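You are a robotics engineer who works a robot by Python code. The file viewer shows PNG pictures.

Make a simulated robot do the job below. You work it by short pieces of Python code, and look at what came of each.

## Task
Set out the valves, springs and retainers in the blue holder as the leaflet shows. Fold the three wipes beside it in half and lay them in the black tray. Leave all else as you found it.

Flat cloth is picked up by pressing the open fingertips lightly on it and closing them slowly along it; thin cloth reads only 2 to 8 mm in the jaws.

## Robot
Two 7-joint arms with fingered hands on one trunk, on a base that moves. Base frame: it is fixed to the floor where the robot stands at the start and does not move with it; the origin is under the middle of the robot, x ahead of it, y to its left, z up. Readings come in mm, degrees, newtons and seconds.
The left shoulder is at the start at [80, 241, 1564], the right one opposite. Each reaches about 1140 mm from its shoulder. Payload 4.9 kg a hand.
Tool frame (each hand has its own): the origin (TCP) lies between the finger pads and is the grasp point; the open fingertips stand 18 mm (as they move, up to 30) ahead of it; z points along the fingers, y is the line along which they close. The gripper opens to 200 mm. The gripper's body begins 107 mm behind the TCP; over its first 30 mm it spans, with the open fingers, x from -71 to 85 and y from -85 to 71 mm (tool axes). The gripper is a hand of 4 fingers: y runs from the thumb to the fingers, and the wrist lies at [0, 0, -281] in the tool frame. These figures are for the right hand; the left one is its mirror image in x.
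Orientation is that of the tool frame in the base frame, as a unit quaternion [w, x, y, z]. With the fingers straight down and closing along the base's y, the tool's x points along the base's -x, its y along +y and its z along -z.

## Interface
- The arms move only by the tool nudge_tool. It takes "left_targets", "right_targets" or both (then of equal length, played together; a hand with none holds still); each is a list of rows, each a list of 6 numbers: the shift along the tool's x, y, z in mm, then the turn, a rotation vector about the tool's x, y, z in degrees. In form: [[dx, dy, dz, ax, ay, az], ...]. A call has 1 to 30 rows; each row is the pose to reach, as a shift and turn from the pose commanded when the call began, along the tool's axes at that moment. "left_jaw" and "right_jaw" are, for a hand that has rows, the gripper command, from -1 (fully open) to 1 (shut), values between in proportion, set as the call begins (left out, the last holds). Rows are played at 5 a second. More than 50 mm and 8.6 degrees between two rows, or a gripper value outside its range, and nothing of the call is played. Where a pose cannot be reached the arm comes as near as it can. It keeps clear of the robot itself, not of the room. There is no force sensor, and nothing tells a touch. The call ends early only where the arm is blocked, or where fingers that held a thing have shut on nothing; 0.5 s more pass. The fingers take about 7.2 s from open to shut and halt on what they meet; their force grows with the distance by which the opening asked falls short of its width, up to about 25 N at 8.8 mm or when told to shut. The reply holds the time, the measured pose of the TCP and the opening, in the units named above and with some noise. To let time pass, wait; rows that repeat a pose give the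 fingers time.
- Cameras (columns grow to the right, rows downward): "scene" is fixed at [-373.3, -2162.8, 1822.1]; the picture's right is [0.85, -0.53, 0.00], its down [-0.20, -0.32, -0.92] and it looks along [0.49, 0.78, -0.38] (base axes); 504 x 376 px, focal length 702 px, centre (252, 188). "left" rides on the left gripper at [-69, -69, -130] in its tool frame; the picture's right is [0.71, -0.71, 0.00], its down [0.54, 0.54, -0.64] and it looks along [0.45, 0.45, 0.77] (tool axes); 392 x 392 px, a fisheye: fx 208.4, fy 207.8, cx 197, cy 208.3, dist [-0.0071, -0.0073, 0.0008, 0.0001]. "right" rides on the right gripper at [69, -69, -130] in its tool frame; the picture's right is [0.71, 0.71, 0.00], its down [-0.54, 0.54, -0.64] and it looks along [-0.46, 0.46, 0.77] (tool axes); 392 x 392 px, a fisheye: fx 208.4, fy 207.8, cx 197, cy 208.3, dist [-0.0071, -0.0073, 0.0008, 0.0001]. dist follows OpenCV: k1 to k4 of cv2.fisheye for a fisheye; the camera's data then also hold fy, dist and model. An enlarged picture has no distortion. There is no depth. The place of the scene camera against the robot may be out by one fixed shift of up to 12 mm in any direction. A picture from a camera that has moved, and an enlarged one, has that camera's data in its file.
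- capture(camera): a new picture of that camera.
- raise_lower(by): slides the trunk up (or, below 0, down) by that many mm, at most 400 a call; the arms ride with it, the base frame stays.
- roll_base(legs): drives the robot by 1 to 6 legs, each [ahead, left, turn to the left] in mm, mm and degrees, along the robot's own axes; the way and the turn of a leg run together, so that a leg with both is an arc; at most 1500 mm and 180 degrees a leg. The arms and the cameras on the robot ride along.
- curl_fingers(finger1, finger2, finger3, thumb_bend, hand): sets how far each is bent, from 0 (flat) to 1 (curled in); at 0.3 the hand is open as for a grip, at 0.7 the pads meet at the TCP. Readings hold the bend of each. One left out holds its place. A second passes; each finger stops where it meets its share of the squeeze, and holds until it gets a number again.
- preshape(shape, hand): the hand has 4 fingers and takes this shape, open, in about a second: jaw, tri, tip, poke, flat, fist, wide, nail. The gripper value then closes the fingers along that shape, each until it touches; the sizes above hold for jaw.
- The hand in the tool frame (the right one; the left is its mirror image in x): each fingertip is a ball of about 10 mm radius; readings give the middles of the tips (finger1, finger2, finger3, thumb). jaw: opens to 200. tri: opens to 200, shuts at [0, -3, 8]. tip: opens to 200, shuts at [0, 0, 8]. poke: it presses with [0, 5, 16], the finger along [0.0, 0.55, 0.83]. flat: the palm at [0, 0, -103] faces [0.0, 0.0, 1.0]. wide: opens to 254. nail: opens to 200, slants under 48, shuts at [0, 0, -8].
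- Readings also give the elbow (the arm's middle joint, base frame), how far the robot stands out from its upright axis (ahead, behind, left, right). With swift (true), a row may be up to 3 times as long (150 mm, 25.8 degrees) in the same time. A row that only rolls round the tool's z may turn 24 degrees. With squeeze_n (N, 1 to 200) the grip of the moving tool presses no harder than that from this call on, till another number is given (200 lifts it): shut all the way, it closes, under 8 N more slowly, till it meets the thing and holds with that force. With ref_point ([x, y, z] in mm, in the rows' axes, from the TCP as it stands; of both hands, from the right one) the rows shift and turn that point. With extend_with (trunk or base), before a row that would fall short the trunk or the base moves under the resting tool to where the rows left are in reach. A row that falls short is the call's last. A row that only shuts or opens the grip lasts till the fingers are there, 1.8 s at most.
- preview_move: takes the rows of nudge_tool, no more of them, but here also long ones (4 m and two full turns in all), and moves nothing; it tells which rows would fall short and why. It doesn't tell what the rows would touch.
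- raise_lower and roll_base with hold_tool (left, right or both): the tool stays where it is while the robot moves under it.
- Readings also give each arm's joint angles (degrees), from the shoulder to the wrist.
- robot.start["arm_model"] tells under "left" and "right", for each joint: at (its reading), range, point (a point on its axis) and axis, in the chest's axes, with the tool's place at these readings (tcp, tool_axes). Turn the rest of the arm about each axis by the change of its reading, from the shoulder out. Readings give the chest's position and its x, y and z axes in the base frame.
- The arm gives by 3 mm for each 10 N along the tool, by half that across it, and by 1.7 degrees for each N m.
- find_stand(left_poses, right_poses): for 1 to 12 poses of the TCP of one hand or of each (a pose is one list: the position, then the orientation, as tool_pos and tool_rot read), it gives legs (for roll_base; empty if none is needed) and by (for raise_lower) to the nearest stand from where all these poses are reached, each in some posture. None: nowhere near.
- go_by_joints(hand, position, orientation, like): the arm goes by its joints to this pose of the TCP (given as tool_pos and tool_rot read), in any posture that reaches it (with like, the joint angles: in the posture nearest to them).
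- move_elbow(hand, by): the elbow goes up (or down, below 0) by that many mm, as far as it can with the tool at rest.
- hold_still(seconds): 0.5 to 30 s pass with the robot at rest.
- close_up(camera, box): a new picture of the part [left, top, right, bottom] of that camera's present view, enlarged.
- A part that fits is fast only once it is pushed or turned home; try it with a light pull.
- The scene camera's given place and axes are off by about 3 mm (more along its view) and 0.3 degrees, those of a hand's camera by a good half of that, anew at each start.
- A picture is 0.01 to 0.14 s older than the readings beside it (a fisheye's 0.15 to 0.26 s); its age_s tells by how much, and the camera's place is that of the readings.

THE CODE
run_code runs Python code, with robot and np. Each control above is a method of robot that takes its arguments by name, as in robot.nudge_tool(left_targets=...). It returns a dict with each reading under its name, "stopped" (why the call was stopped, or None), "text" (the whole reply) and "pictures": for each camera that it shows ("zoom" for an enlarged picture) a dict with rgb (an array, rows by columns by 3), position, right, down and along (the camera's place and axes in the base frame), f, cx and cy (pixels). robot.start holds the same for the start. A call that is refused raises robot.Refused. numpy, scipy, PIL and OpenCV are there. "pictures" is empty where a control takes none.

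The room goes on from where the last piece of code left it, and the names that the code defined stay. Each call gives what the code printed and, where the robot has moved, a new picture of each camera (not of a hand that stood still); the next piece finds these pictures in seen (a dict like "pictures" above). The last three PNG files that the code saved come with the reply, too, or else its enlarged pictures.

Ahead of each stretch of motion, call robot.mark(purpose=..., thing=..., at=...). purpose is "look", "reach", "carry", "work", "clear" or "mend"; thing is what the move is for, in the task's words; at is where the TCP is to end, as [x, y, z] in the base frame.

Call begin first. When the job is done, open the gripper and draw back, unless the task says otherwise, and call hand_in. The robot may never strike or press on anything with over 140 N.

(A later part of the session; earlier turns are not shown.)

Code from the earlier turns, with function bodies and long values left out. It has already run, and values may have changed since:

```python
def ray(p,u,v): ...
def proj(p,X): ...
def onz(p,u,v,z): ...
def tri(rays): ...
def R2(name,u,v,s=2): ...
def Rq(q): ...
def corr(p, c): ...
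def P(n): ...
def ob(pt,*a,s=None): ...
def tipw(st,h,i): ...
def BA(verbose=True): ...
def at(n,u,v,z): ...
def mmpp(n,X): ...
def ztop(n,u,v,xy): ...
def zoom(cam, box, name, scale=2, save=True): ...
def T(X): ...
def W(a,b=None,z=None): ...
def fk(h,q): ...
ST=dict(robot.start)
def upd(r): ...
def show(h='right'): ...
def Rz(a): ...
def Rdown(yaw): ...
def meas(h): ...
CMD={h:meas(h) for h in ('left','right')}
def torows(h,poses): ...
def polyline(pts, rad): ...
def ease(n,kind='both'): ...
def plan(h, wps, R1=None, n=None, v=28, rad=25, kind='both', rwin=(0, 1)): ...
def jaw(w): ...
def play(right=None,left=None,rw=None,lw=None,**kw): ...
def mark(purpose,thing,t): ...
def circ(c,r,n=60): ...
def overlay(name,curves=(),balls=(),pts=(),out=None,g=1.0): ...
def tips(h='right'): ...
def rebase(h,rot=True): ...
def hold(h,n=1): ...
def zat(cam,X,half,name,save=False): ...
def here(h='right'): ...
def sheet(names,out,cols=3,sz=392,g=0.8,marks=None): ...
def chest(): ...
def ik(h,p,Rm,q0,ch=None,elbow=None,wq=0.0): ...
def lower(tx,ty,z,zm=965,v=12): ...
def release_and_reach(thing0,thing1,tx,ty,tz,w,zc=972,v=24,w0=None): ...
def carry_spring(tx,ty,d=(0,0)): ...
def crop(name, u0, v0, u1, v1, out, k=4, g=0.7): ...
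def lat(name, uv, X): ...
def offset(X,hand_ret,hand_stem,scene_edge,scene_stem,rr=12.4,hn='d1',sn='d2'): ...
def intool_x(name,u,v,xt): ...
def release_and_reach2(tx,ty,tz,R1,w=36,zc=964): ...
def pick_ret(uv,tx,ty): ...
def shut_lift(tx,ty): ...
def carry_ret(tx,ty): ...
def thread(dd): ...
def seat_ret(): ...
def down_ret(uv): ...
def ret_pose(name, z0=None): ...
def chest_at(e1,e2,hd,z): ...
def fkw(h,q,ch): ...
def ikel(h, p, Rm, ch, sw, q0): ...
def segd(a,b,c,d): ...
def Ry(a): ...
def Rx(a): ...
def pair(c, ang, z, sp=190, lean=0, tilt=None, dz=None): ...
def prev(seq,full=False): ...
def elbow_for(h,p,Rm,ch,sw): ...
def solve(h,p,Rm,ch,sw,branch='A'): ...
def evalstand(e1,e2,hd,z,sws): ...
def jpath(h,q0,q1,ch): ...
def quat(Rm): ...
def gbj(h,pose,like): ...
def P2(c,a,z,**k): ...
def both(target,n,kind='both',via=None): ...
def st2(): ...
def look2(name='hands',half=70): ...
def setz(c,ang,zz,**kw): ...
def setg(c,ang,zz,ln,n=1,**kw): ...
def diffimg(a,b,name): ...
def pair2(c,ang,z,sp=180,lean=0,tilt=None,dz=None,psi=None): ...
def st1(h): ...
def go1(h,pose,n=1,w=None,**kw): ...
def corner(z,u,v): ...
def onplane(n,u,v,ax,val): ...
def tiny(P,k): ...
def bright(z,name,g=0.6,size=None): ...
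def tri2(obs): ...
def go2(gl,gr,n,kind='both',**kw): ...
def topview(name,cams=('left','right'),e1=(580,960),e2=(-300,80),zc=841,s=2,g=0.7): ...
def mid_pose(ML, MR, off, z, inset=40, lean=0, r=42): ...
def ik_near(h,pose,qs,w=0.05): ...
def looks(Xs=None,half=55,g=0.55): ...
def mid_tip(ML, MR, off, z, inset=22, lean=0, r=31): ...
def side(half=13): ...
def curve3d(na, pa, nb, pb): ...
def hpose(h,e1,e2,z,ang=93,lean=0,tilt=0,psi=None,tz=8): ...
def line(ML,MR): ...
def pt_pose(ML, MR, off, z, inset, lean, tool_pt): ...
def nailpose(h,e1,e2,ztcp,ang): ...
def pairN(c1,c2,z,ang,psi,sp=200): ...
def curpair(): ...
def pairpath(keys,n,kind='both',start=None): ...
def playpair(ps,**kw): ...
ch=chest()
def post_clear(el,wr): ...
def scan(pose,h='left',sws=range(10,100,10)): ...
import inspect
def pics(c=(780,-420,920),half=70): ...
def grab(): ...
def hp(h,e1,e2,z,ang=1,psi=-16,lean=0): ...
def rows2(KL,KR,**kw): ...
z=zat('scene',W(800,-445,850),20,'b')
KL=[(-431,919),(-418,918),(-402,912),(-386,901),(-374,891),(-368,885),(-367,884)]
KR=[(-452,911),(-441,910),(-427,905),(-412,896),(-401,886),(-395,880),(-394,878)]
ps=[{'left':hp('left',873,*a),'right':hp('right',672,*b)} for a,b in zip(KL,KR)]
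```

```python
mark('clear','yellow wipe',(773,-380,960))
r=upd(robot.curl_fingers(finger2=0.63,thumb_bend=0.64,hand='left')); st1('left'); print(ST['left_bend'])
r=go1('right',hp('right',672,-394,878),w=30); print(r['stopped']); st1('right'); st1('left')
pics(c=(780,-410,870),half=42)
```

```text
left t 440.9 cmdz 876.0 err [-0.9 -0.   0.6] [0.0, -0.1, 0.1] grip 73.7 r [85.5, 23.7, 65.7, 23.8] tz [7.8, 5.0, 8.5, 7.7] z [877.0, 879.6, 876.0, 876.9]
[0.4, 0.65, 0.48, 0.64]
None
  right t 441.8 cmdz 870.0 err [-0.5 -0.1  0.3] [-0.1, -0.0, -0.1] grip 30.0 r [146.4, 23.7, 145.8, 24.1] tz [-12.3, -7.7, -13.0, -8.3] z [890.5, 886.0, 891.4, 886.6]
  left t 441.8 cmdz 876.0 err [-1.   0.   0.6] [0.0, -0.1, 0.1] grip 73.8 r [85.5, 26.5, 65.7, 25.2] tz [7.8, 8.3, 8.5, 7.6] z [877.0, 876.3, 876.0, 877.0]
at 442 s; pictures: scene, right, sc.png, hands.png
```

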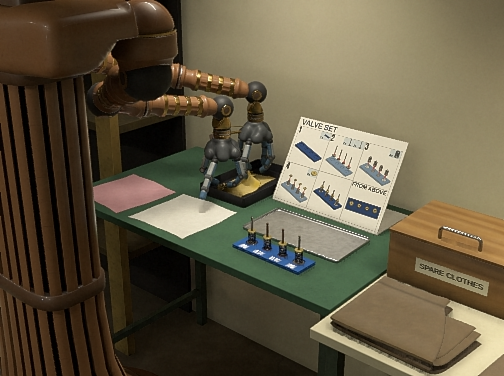

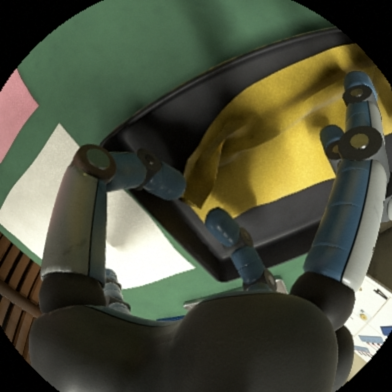

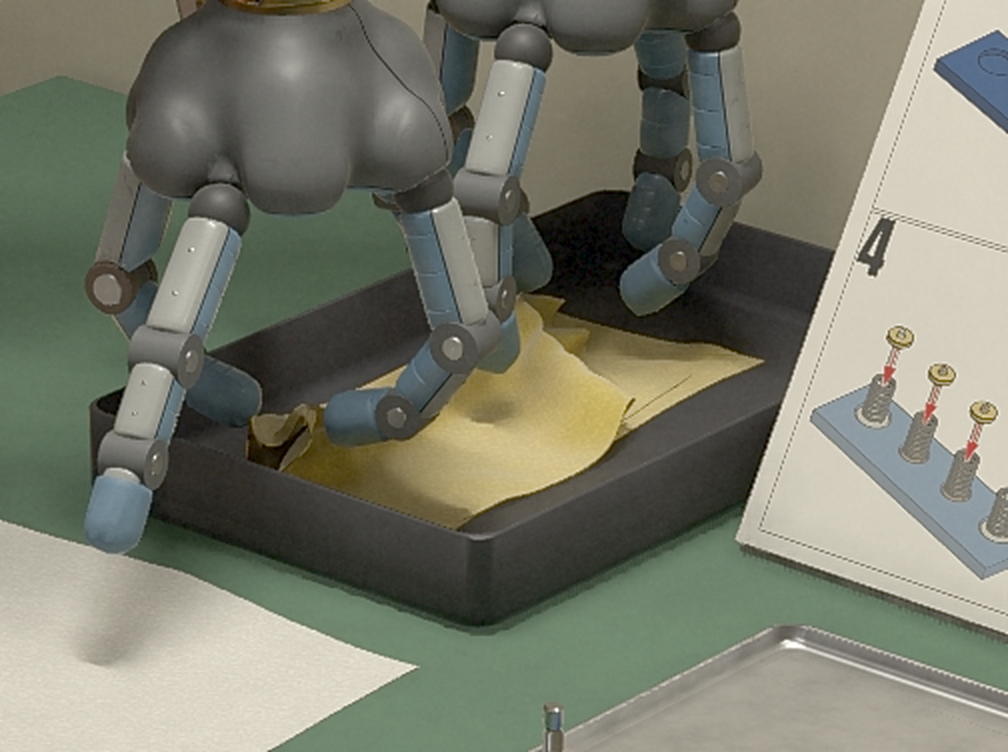

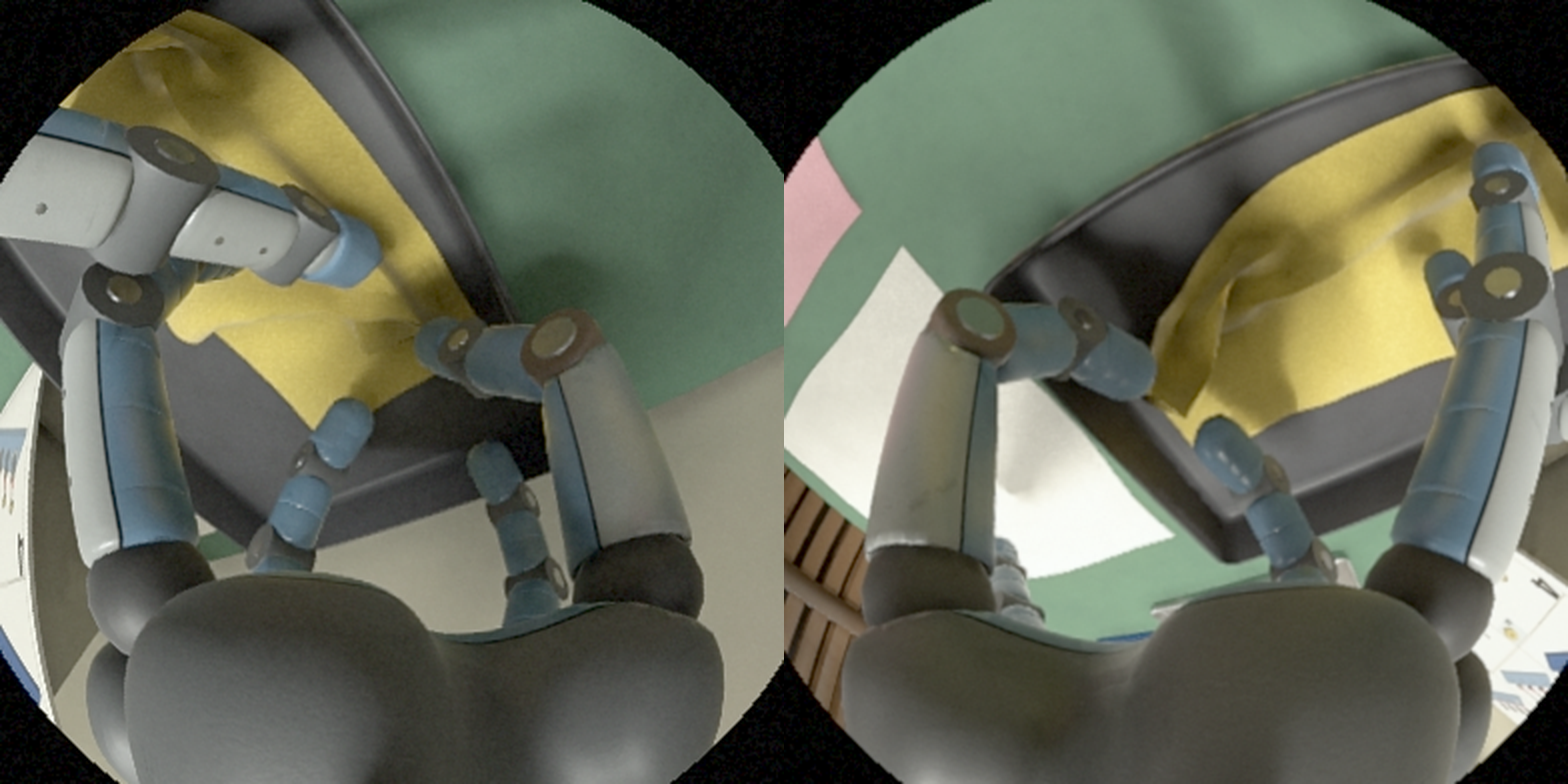

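```python
go2(hp('left',868,-372,950),hp('right',668,-392,948),5)
pics(c=(780,-410,860),half=36); topview('tv',e1=(600,980),e2=(-550,-280),zc=846)
```

```text
left t 443.2 cmdz 942.0 err [-0.7  0.3  0.8] [0.0, 0.0, 0.0] grip 73.8 r [85.5, 26.5, 65.7, 25.2] tz [7.8, 8.3, 8.5, 7.6] z [943.0, 942.5, 942.3, 943.2]
  right t 443.2 cmdz 940.0 err [-0.1 -0.1  0. ] [-0.1, 0.1, -0.1] grip 30.2 r [146.4, 23.7, 145.8, 24.1] tz [-12.3, -7.7, -13.0, -8.3] z [960.5, 955.8, 960.8, 956.2]
at 443 s; pictures: scene, right, left, sc.png, hands.png, tv.png
```

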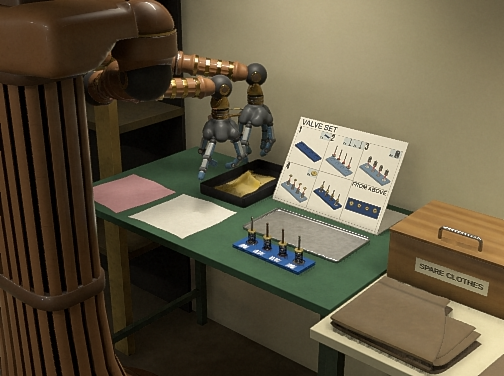

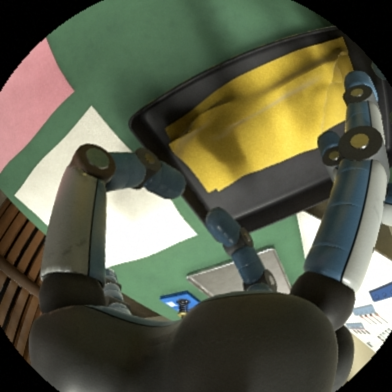

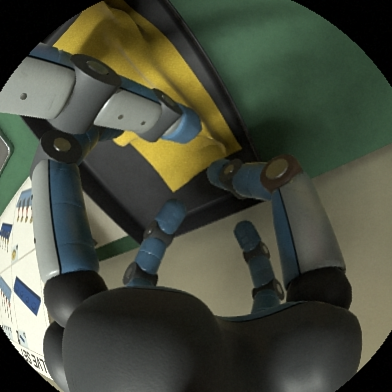

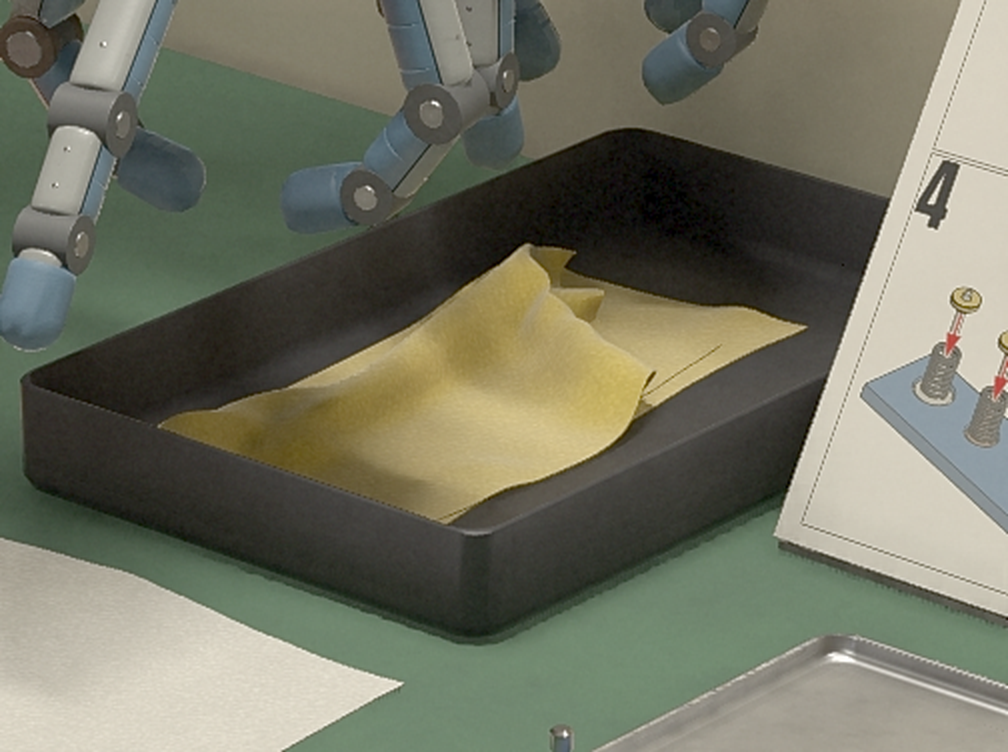

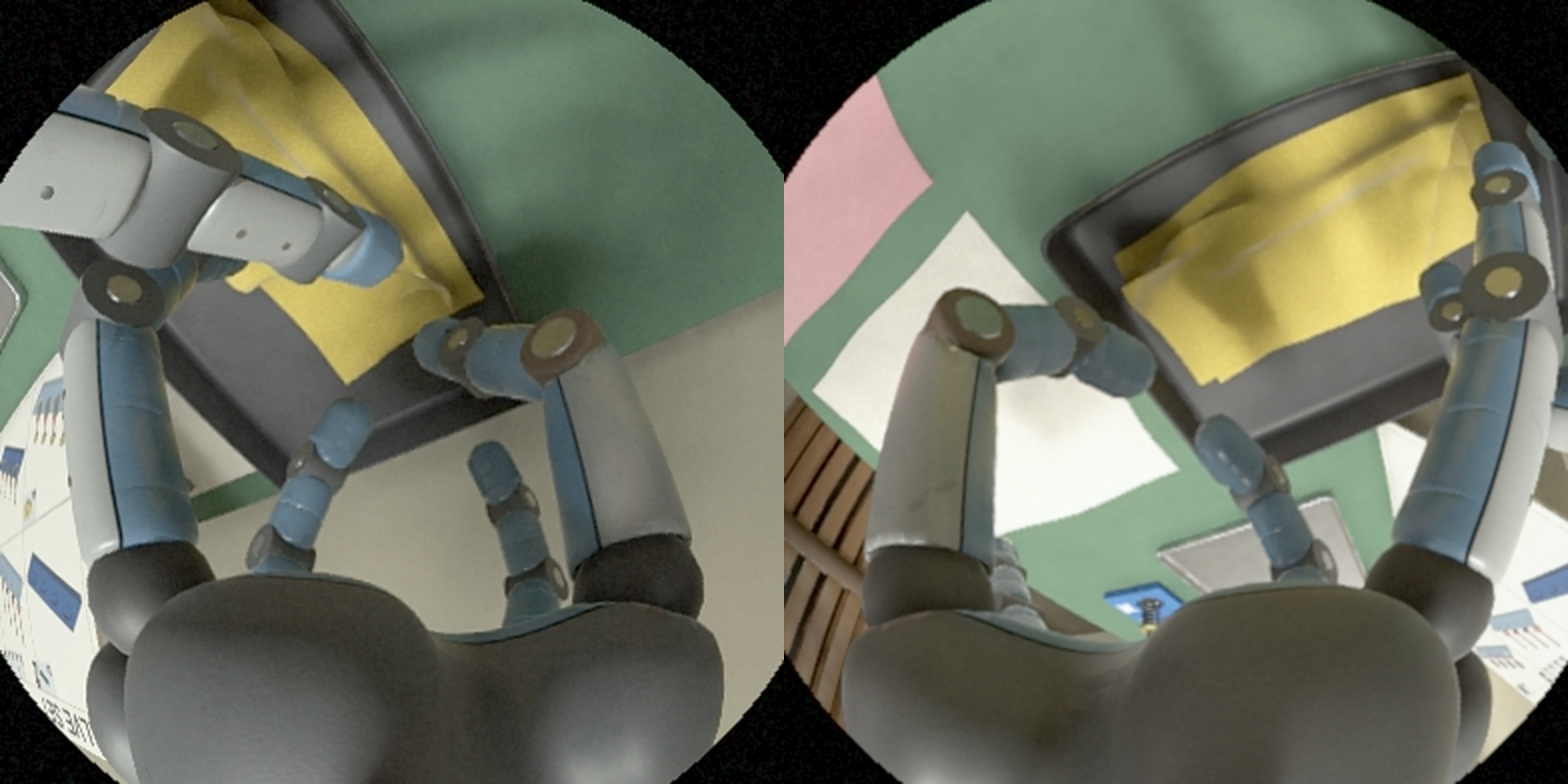

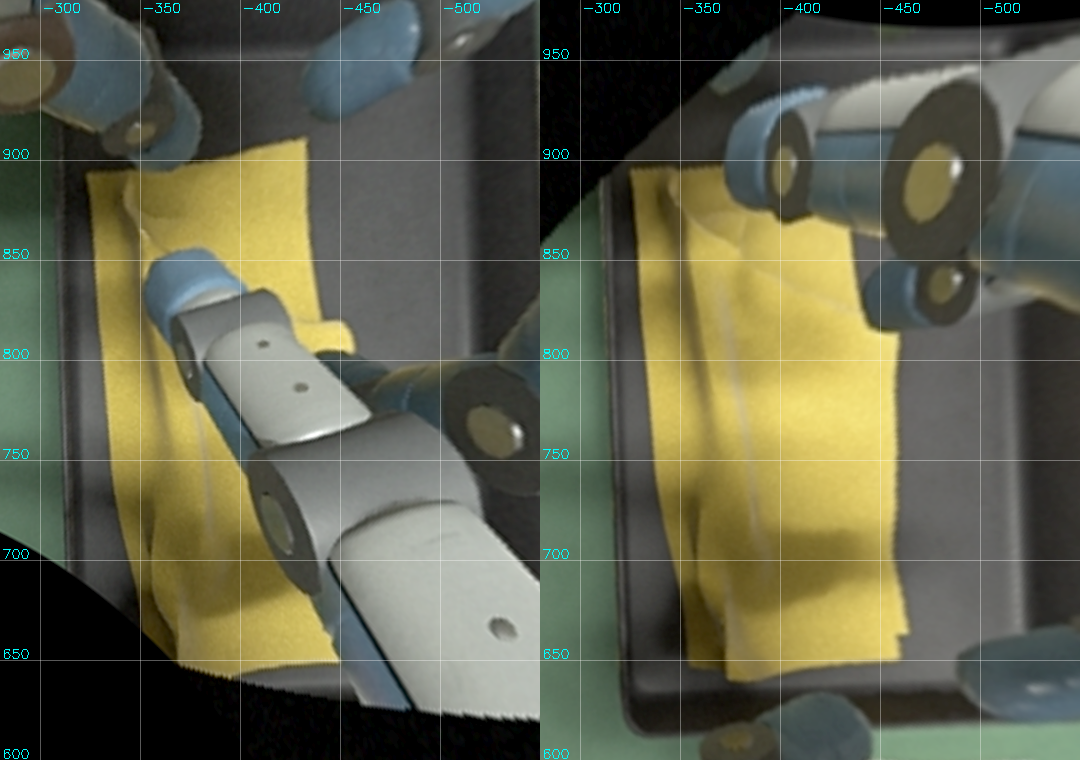

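```python
z=zat('scene',W(860,-400,850),14,'b'); bright(z,'b',0.5)
z=zat('left',W(870,-400,846),45,'c'); bright(z,'c',0.7)
z=zat('right',W(860,-400,846),35,'d'); bright(z,'d',0.7)
```

```text
at 443 s; pictures: b.png, c.png, d.png
```

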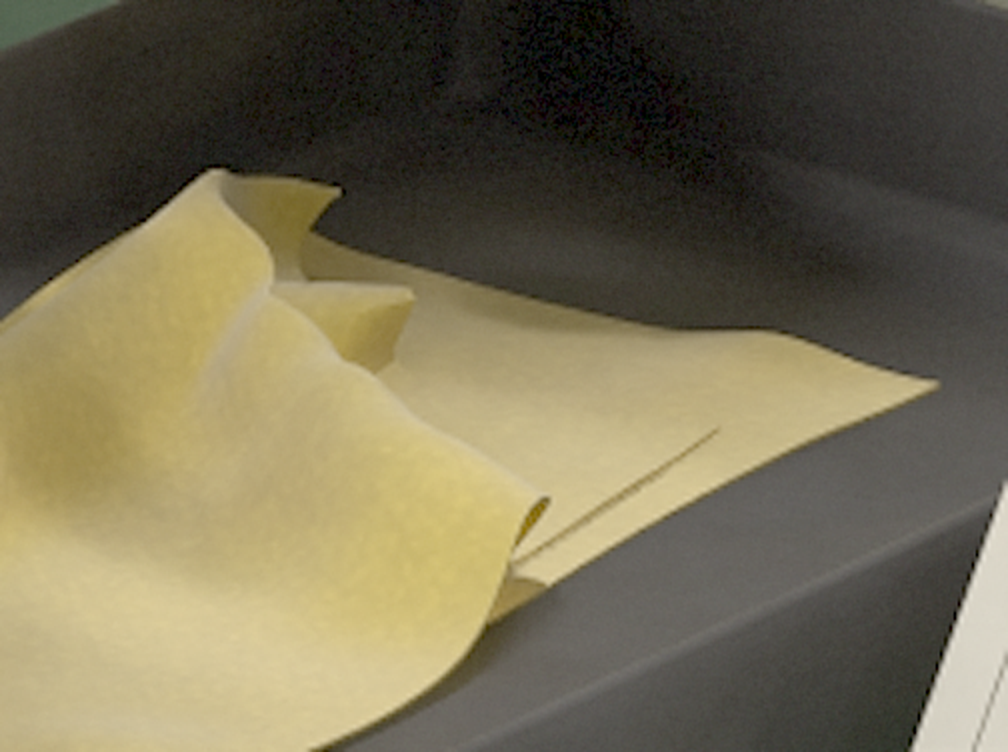

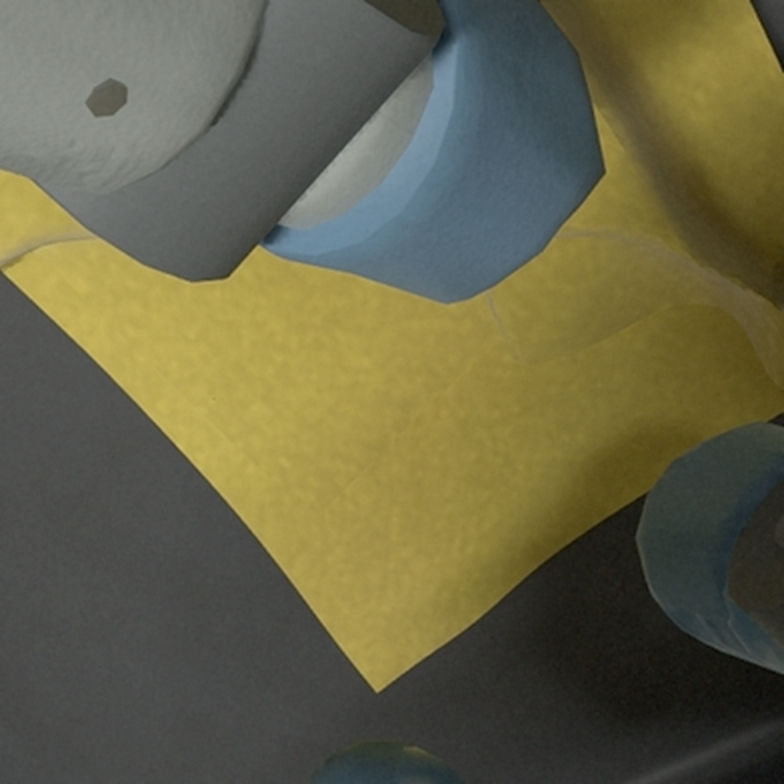

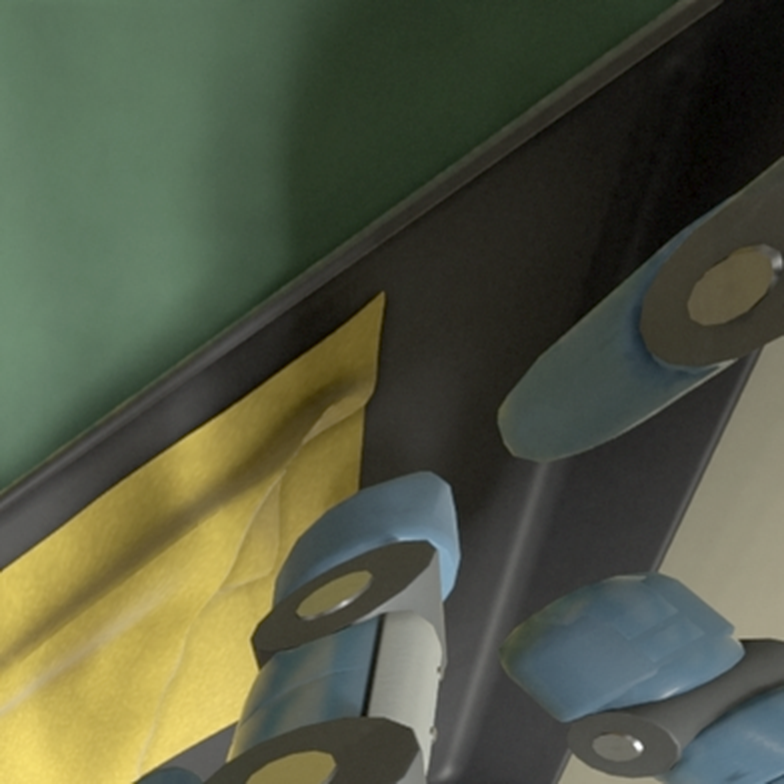

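```python
print('top far corner',onplane('b',718,428,2,845),onplane('c',335,530,2,845))
print('bottom far corner',onplane('b',938,383,2,843),onplane('c',378,692,2,843))
print('ruck end',tri2([('b',548,498),('d',140,770)]))
print('peak',tri2([('b',218,172),('d',320,412)]),'fold far',tri2([('b',341,189),('d',383,292)]))
print('small ruck',tri2([('b',413,292),('c',522,360)]))
```

```text
top far corner [ 878. -424.  845.] [ 880. -421.  845.]
bottom far corner [ 915. -432.  843.] [ 913. -433.  843.]
ruck end (array([ 825.3, -436. ,  852. ]), [3.1, 3.1])
peak (array([ 868.6, -340.6,  864. ]), [0.2, 0.2]) fold far (array([ 902.1, -327.6,  844.5]), [5.5, 5.5])
small ruck (array([ 865.7, -377.7,  856. ]), [1.2, 1.2])
at 443 s; pictures: none, as the robot has not moved
```

```python
def tippose(h,idx,e1,e2,z,tilt,ang=1,psi=-16,lean=0):
    Rm=hp(h,0,0,0,ang,psi,lean)[1]@Ry(-tilt); t=np.array(ST[h+'_fingertips'][idx])
    return (W(e1,e2,z)-Rm@t,Rm)
def tipsat(h,pose): return [T(pose[0]+pose[1]@np.array(t)).round(0).tolist() for t in ST[h+'_fingertips']]
print(ST['left_fingertips'],ST['right_fingertips'])
gl=tippose('left',2,867,-411,864,11); gr=tippose('right',0,733,-394,866,16)
print(T(gl[0]),tipsat('left',gl)); print(T(gr[0]),tipsat('right',gr))
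print(prev([{'left':gl,'right':gr}]))
for h,g in (('left',gl),('right',gr)):
    print(h,[T(g[0]+g[1]@np.array(v)).round(0).tolist() for v in ([0,85,-38],[0,-85,-38],[0,55,-10],[0,-55,-10],[0,0,-281])])
print(scan(gl)); print(scan(gr,'right',range(10,100,20)))
```

```text
[[-85.5, -0.6, 7.8], [0.2, 26.5, 8.3], [65.7, 0.4, 8.5], [0.0, -25.2, 7.6]] [[146.4, -0.5, -12.3], [-0.1, 23.7, -7.7], [-145.8, -0.4, -13.0], [0.5, -24.1, -8.3]]
[ 806.8 -429.   884.9] [[725.0, -453.0, 894.0], [813.0, -455.0, 877.0], [867.0, -411.0, 864.0], [798.0, -405.0, 877.0]]
[ 595.3 -436.6  894.5] [[733.0, -394.0, 866.0], [604.0, -459.0, 902.0], [465.0, -476.0, 947.0], [591.0, -413.0, 902.0]]
every row is in reach
left [[839.0, -508.0, 922.0], [789.0, -346.0, 922.0], [825.0, -481.0, 895.0], [793.0, -376.0, 895.0], [858.0, -413.0, 1161.0]]
right [[630.0, -515.0, 931.0], [580.0, -352.0, 931.0], [614.0, -488.0, 904.0], [582.0, -383.0, 904.0], [669.0, -414.0, 1165.0]]
L=811 10:j6=101,e2=-269,z=1142,cl=343 | 20:j6=100,e2=-246,z=1149,cl=318 | 30:j6=98,e2=-225,z=1159,cl=295 | 40:j6=96,e2=-206,z=1173,cl=274 | 50:j6=93,e2=-190,z=1190,cl=257 | 60:j6=90,e2=-178,z=1211,cl=243 | 70:j6=87,e2=-169,z=1233,cl=234 | 80:j6=83,e2=-165,z=1256,cl=229 | 90:j6=80,e2=-165,z=1281,cl=229
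L=655 10:j6=125,e2=-623,z=1025,cl=484 | 30:j6=119,e2=-700,z=1056,cl=484 | 50:j6=109,e2=-758,z=1114,cl=484 | 70:j6=97,e2=-788,z=1192,cl=484 | 90:j6=84,e2=-788,z=1281,cl=484
at 443 s; pictures: scene
```

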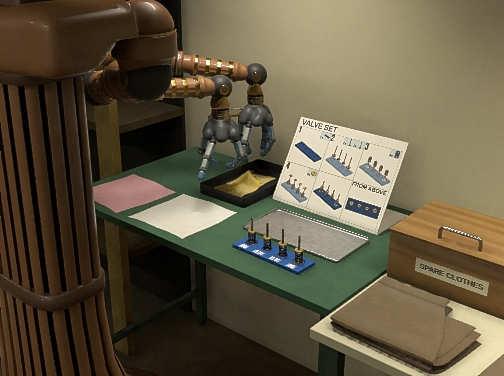

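```python
mark('work','yellow wipe',(807,-429,874))
import io,contextlib
def seq2(L,R,**kw):
    with contextlib.redirect_stdout(io.StringIO()) as f: r=play(left=L,right=R,**kw)
    if r['stopped']: print(f.getvalue()[:700])
    if L: st1('left')
    if R: st1('right')
    return r
ml=tippose('left',2,867,-411,895,11); mr=tippose('right',0,733,-394,897,16)
pl=plan('left',[T(ml[0]),T(gl[0])],gl[1],n=8); pr=plan('right',[T(mr[0]),T(gr[0])],gr[1],n=8)
print([tipsat('right',p)[0] for p in pr]); print([tipsat('left',p)[2] for p in pl])
pl+=[tippose('left',2,867,-411,z,11) for z in (859,856,854)]; pr+=[tippose('right',0,733,-394,z,16) for z in (859,855,852)]
seq2(pl,pr); pics(c=(780,-410,870),half=40)
```

```text
[[804.0, -351.0, 958.0], [795.0, -357.0, 950.0], [780.0, -366.0, 939.0], [762.0, -377.0, 925.0], [744.0, -388.0, 910.0], [735.0, -393.0, 888.0], [733.0, -394.0, 872.0], [733.0, -394.0, 866.0]]
[[928.0, -356.0, 939.0], [919.0, -364.0, 933.0], [906.0, -376.0, 924.0], [891.0, -390.0, 913.0], [876.0, -403.0, 901.0], [868.0, -410.0, 883.0], [867.0, -411.0, 869.0], [867.0, -411.0, 864.0]]
  left t 446.0 cmdz 866.9 err [-1.   0.3  1.1] [-0.0, 0.1, 0.1] grip 73.8 r [85.5, 26.5, 63.8, 25.2] tz [7.8, 8.3, 7.8, 7.6] z [884.5, 867.8, 856.3, 868.5]
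  right t 446.0 cmdz 872.5 err [-0.2  0.2  0.4] [0.0, 0.1, 0.3] grip 30.2 r [145.4, 23.7, 145.8, 24.1] tz [-14.2, -7.7, -13.0, -8.3] z [854.6, 888.3, 933.4, 888.7]
at 446 s; pictures: scene, right, left, sc.png, hands.png
```

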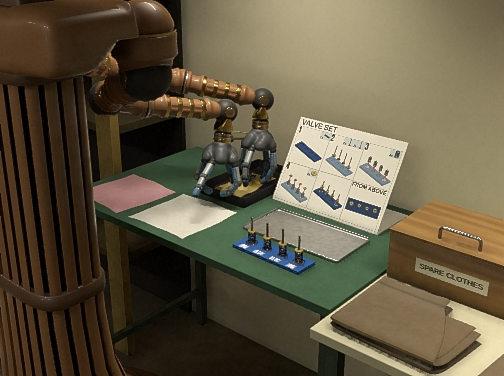

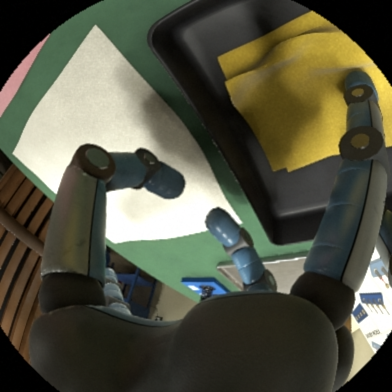

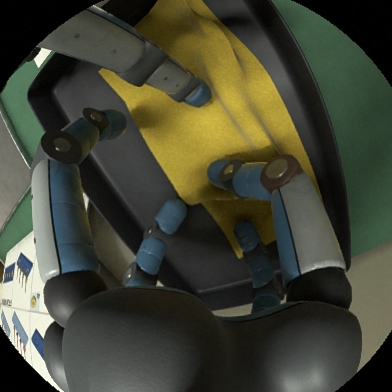

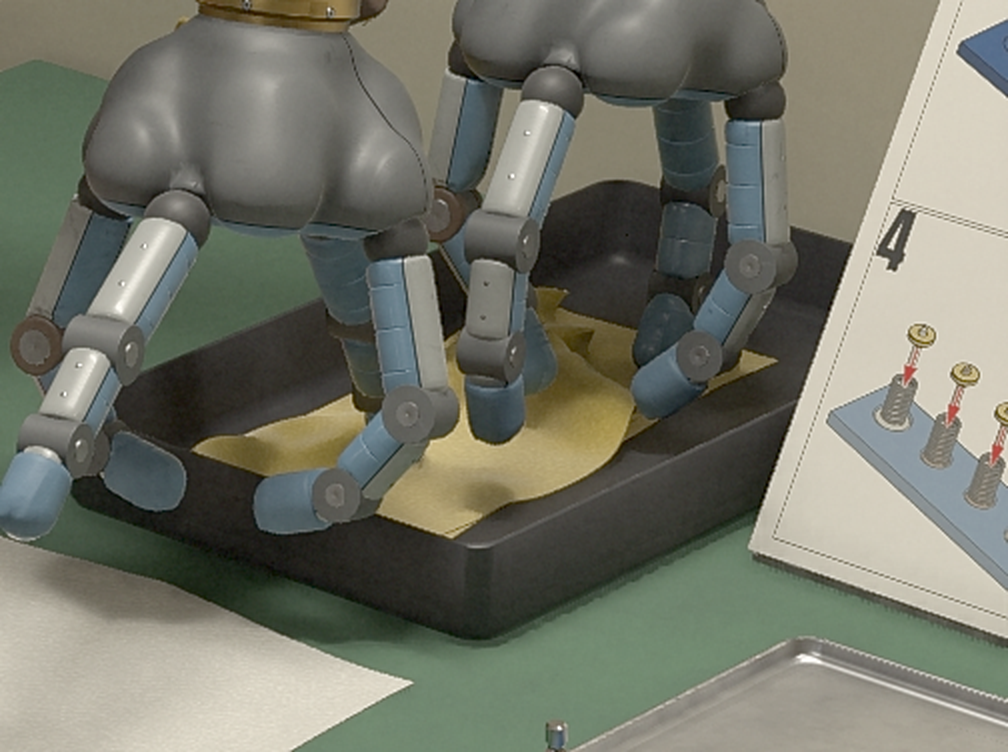

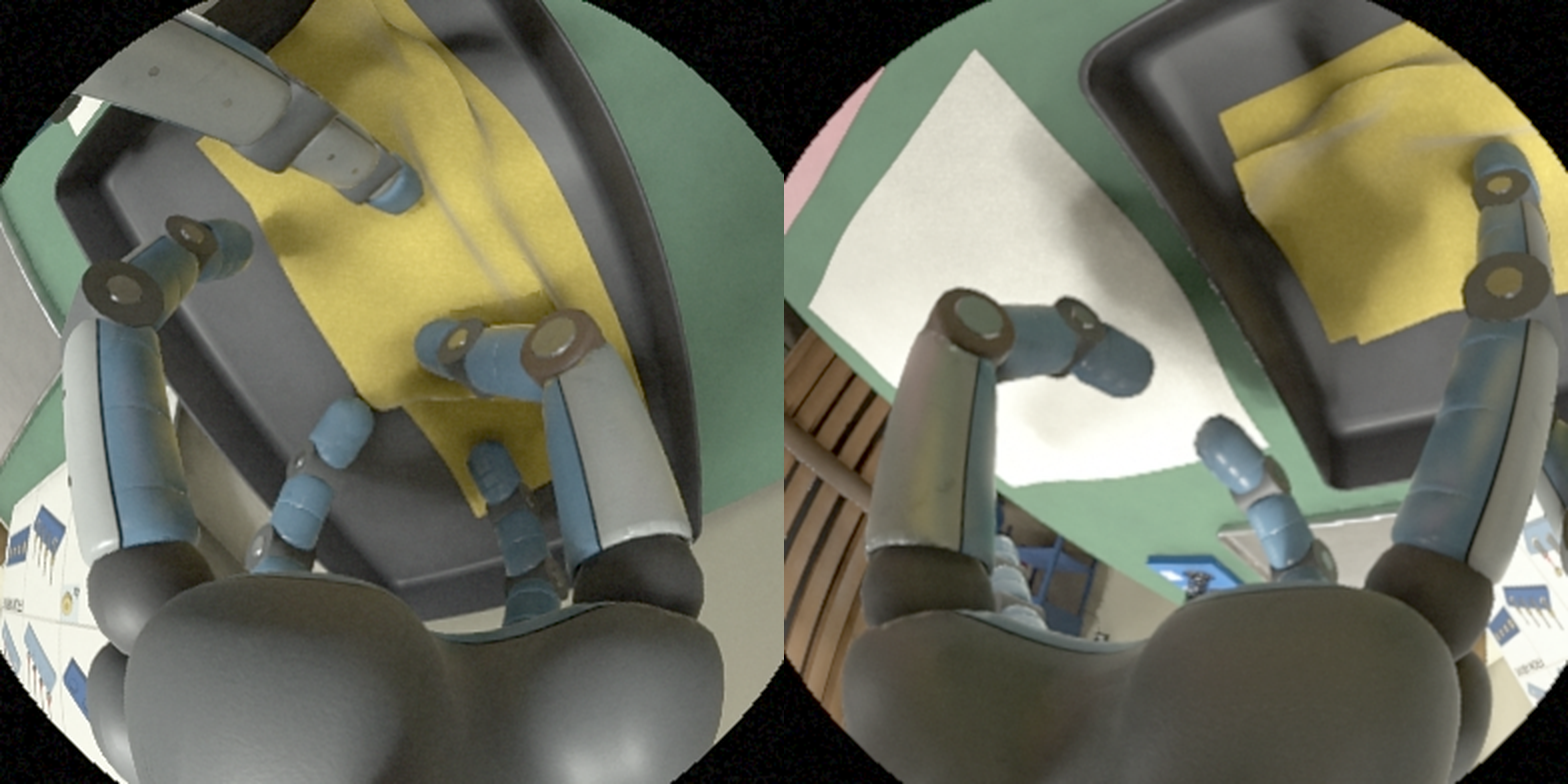

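```python
p0,R0=CMD['left']; d=W(29,-11,-1.5)-W(0,0,0); dz=np.array([0,0,-1.5])
pl=[(p0+dz,R0)]+[(p0+dz+(d-dz)*s,R0) for s in np.linspace(0.1,1,9)]
pr=[(CMD['right'][0]+np.array([0,0,-1.0]),CMD['right'][1])]
seq2(pl,pr); print(tipsat('left',meas('left')))
z=zat('scene',W(840,-400,850),22,'b'); bright(z,'b',0.5); topview('tv',e1=(600,980),e2=(-550,-280),zc=846)
```

```text
left t 448.2 cmdz 865.4 err [-0.3 -0.3  1.7] [-0.0, 0.1, -0.0] grip 73.8 r [85.5, 26.5, 61.9, 25.2] tz [7.8, 8.3, 8.2, 7.6] z [883.6, 866.9, 855.3, 867.6]
  right t 448.2 cmdz 871.5 err [ 0.2 -0.2  0.6] [0.1, 0.4, 0.3] grip 30.3 r [145.4, 23.7, 145.8, 24.1] tz [-14.2, -7.7, -13.0, -8.3] z [854.7, 887.6, 931.8, 888.0]
[[754.0, -465.0, 884.0], [842.0, -466.0, 867.0], [892.0, -422.0, 855.0], [827.0, -417.0, 868.0]]
at 448 s; pictures: scene, left, b.png, tv.png
```

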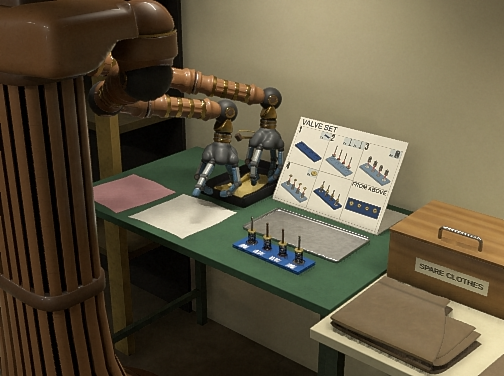

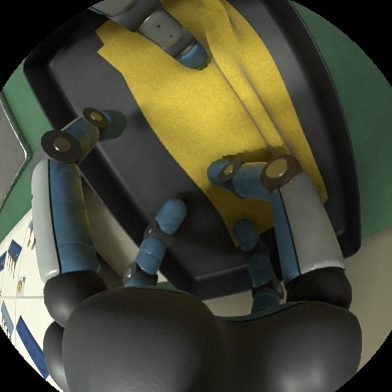

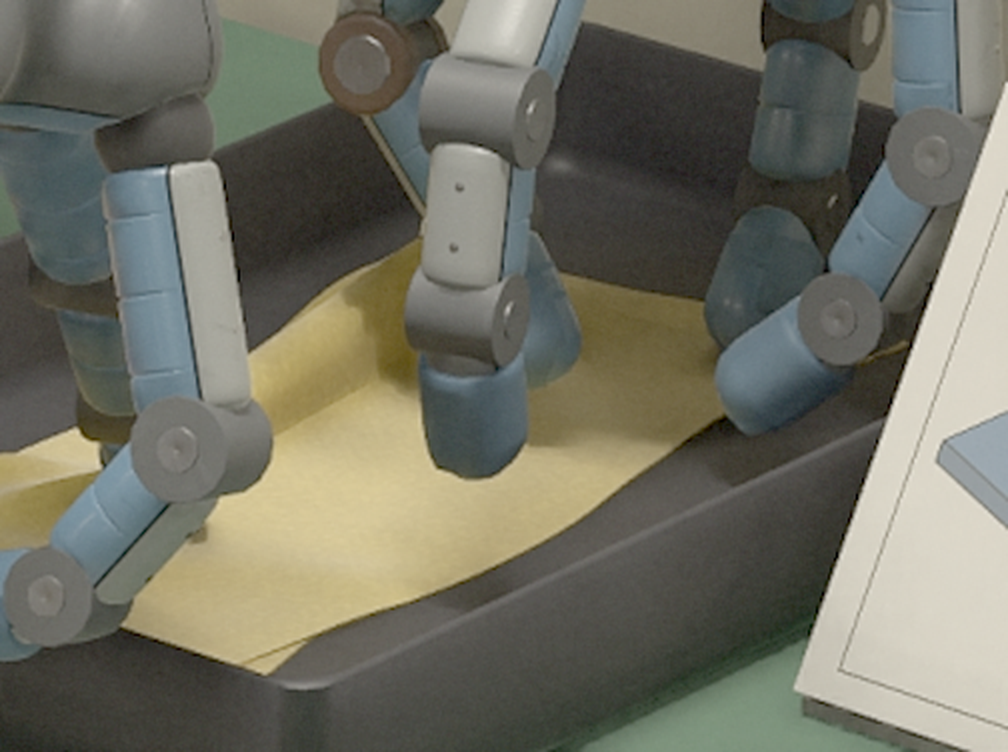

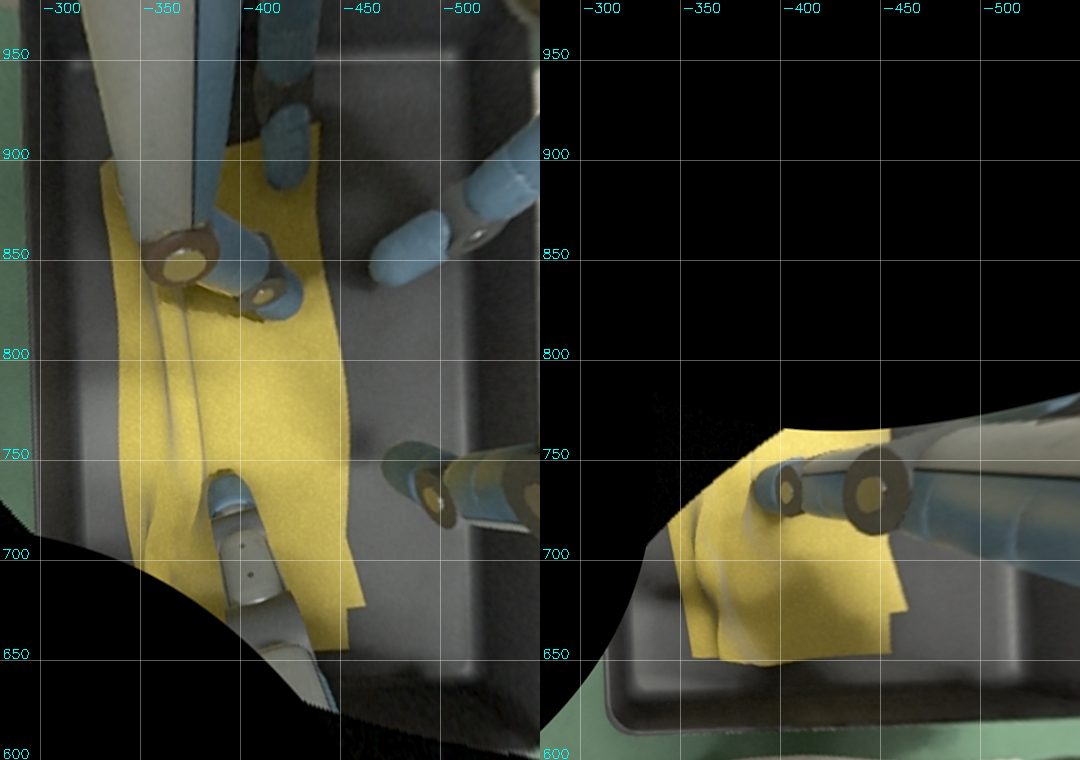

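```python
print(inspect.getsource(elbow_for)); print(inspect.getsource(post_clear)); print(ch if not callable(ch) else '')
print({k:v for k,v in ST.items() if not k.startswith(('left','right'))})
gp=pairN(462,-119.7,860,-3.3,-16,218)
print(scan(gp['left'])); print(scan(gp['right'],'right'))
keys=[(720,-420,940,1,-16,225),(600,-270,935,-1,-16,220),(470,-130,900,-3.3,-16,218),(462,-119.7,860,-3.3,-16,218)]
print(prev([pairN(*k) for k in keys],full=True))
```

```text
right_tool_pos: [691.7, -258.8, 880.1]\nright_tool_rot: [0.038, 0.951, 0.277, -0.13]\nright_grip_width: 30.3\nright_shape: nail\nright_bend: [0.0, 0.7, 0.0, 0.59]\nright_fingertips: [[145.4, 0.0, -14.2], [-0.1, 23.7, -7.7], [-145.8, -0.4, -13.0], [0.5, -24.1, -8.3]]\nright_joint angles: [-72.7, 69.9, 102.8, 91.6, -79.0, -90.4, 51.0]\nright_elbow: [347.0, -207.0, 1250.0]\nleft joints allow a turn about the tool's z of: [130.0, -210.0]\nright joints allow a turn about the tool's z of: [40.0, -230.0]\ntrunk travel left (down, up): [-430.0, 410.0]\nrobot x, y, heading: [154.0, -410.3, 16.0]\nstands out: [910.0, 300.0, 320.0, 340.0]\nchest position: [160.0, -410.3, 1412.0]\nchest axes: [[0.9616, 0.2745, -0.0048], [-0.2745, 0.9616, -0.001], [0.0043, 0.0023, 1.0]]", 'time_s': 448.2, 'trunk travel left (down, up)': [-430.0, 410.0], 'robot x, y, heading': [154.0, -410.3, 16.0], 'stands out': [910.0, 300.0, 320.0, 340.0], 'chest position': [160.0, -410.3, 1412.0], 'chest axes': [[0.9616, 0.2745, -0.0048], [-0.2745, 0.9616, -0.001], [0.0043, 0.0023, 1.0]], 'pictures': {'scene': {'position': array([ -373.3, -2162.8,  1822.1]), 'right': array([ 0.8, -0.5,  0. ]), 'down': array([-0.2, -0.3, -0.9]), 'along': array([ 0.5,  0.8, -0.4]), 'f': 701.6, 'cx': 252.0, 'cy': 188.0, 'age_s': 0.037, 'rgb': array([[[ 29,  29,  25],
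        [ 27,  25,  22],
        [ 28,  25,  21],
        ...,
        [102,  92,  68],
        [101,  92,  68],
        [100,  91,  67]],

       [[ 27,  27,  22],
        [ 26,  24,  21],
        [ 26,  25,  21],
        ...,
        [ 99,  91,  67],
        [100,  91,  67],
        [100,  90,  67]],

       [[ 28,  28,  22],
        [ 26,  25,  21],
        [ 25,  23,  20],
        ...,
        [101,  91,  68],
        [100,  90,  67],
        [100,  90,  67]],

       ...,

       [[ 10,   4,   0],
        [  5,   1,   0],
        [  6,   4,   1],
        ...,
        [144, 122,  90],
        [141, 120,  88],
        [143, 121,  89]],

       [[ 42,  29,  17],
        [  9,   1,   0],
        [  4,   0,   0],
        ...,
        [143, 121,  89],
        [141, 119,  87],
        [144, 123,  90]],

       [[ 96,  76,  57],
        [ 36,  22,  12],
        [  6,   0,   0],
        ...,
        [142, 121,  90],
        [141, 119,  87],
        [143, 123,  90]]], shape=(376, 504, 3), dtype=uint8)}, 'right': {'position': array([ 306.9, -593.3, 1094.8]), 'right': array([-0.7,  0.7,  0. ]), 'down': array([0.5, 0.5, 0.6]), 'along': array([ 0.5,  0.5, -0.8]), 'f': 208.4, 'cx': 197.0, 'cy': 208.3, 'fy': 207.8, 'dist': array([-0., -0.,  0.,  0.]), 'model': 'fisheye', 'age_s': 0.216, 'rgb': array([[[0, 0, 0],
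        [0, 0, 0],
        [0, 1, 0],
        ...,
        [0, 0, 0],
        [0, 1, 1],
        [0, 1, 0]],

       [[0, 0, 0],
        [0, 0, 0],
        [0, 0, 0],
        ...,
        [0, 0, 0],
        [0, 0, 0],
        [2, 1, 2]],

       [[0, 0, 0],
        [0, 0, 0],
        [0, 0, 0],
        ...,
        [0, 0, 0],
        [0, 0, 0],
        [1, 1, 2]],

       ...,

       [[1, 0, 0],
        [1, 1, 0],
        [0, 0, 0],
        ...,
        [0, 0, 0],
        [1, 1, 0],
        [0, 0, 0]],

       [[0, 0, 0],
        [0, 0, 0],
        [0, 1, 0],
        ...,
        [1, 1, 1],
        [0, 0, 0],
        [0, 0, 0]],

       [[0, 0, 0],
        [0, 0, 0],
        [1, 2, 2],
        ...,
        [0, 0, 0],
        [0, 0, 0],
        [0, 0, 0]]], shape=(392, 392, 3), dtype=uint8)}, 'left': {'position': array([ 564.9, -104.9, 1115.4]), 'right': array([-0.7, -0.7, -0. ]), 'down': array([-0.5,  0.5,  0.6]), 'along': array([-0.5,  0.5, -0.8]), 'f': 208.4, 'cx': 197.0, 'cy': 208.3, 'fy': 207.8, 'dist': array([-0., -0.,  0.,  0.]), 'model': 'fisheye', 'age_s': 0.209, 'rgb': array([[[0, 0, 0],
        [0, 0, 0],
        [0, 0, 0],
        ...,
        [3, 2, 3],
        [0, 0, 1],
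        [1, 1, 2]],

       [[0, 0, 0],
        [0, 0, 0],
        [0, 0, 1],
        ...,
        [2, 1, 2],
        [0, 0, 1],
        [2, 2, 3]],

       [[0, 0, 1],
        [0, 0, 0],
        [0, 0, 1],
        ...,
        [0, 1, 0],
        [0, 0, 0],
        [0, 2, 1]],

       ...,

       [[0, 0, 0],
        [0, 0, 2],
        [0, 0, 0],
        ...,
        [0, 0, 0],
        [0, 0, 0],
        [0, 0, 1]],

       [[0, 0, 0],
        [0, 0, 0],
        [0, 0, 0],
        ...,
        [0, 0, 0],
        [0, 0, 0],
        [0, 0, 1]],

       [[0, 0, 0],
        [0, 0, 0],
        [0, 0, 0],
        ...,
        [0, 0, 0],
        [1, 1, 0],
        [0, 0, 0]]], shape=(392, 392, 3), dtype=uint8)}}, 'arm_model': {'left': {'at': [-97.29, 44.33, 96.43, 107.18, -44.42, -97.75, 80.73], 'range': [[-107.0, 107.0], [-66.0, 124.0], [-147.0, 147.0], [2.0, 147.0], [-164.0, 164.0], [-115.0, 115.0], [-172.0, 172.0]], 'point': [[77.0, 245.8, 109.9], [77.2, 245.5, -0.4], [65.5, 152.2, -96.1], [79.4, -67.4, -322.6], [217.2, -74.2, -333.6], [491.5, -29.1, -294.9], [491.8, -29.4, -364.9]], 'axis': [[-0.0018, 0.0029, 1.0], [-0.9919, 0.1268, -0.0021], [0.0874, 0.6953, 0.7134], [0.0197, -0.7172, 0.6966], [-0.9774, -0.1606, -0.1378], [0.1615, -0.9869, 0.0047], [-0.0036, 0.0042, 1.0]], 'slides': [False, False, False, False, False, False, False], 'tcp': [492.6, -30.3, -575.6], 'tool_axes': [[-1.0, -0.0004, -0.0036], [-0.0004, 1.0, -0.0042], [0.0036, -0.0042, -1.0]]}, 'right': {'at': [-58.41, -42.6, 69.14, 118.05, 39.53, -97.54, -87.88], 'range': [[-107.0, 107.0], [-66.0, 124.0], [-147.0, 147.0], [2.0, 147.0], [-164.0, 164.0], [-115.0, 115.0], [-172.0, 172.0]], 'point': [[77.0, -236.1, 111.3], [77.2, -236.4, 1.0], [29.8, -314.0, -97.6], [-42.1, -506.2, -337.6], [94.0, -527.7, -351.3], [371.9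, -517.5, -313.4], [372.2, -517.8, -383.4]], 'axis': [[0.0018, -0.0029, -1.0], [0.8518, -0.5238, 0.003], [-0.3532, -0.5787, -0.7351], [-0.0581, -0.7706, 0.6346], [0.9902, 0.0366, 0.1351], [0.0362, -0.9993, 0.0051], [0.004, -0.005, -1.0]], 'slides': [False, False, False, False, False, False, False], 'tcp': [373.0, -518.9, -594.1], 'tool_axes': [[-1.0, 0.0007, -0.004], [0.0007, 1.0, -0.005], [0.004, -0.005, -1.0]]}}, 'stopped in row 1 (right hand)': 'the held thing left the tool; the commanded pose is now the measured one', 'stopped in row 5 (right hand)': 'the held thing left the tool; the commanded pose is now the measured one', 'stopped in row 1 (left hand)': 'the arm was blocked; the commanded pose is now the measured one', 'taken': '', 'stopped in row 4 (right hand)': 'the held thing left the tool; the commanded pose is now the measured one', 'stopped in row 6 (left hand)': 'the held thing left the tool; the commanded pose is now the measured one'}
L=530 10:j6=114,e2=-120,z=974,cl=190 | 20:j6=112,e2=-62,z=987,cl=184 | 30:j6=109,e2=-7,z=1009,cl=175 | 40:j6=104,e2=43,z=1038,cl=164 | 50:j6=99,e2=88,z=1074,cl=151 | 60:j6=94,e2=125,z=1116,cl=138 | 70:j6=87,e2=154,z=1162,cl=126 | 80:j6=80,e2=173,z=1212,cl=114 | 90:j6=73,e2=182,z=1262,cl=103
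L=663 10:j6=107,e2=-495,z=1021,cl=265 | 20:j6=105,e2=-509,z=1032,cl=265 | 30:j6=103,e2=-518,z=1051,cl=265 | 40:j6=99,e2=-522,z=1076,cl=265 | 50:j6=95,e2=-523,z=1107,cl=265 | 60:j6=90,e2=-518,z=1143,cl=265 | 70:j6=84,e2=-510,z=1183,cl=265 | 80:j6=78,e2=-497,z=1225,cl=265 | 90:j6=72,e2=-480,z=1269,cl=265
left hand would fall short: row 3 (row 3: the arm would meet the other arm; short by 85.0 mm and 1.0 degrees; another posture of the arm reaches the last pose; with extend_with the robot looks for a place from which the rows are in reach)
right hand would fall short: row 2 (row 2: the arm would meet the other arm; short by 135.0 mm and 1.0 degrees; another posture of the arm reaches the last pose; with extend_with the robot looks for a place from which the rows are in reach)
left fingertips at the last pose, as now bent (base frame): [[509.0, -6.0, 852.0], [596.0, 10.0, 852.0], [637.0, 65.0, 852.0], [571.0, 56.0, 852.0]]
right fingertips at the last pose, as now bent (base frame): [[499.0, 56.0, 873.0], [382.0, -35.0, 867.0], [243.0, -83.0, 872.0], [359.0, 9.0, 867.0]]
at 448 s; pictures: scene
```

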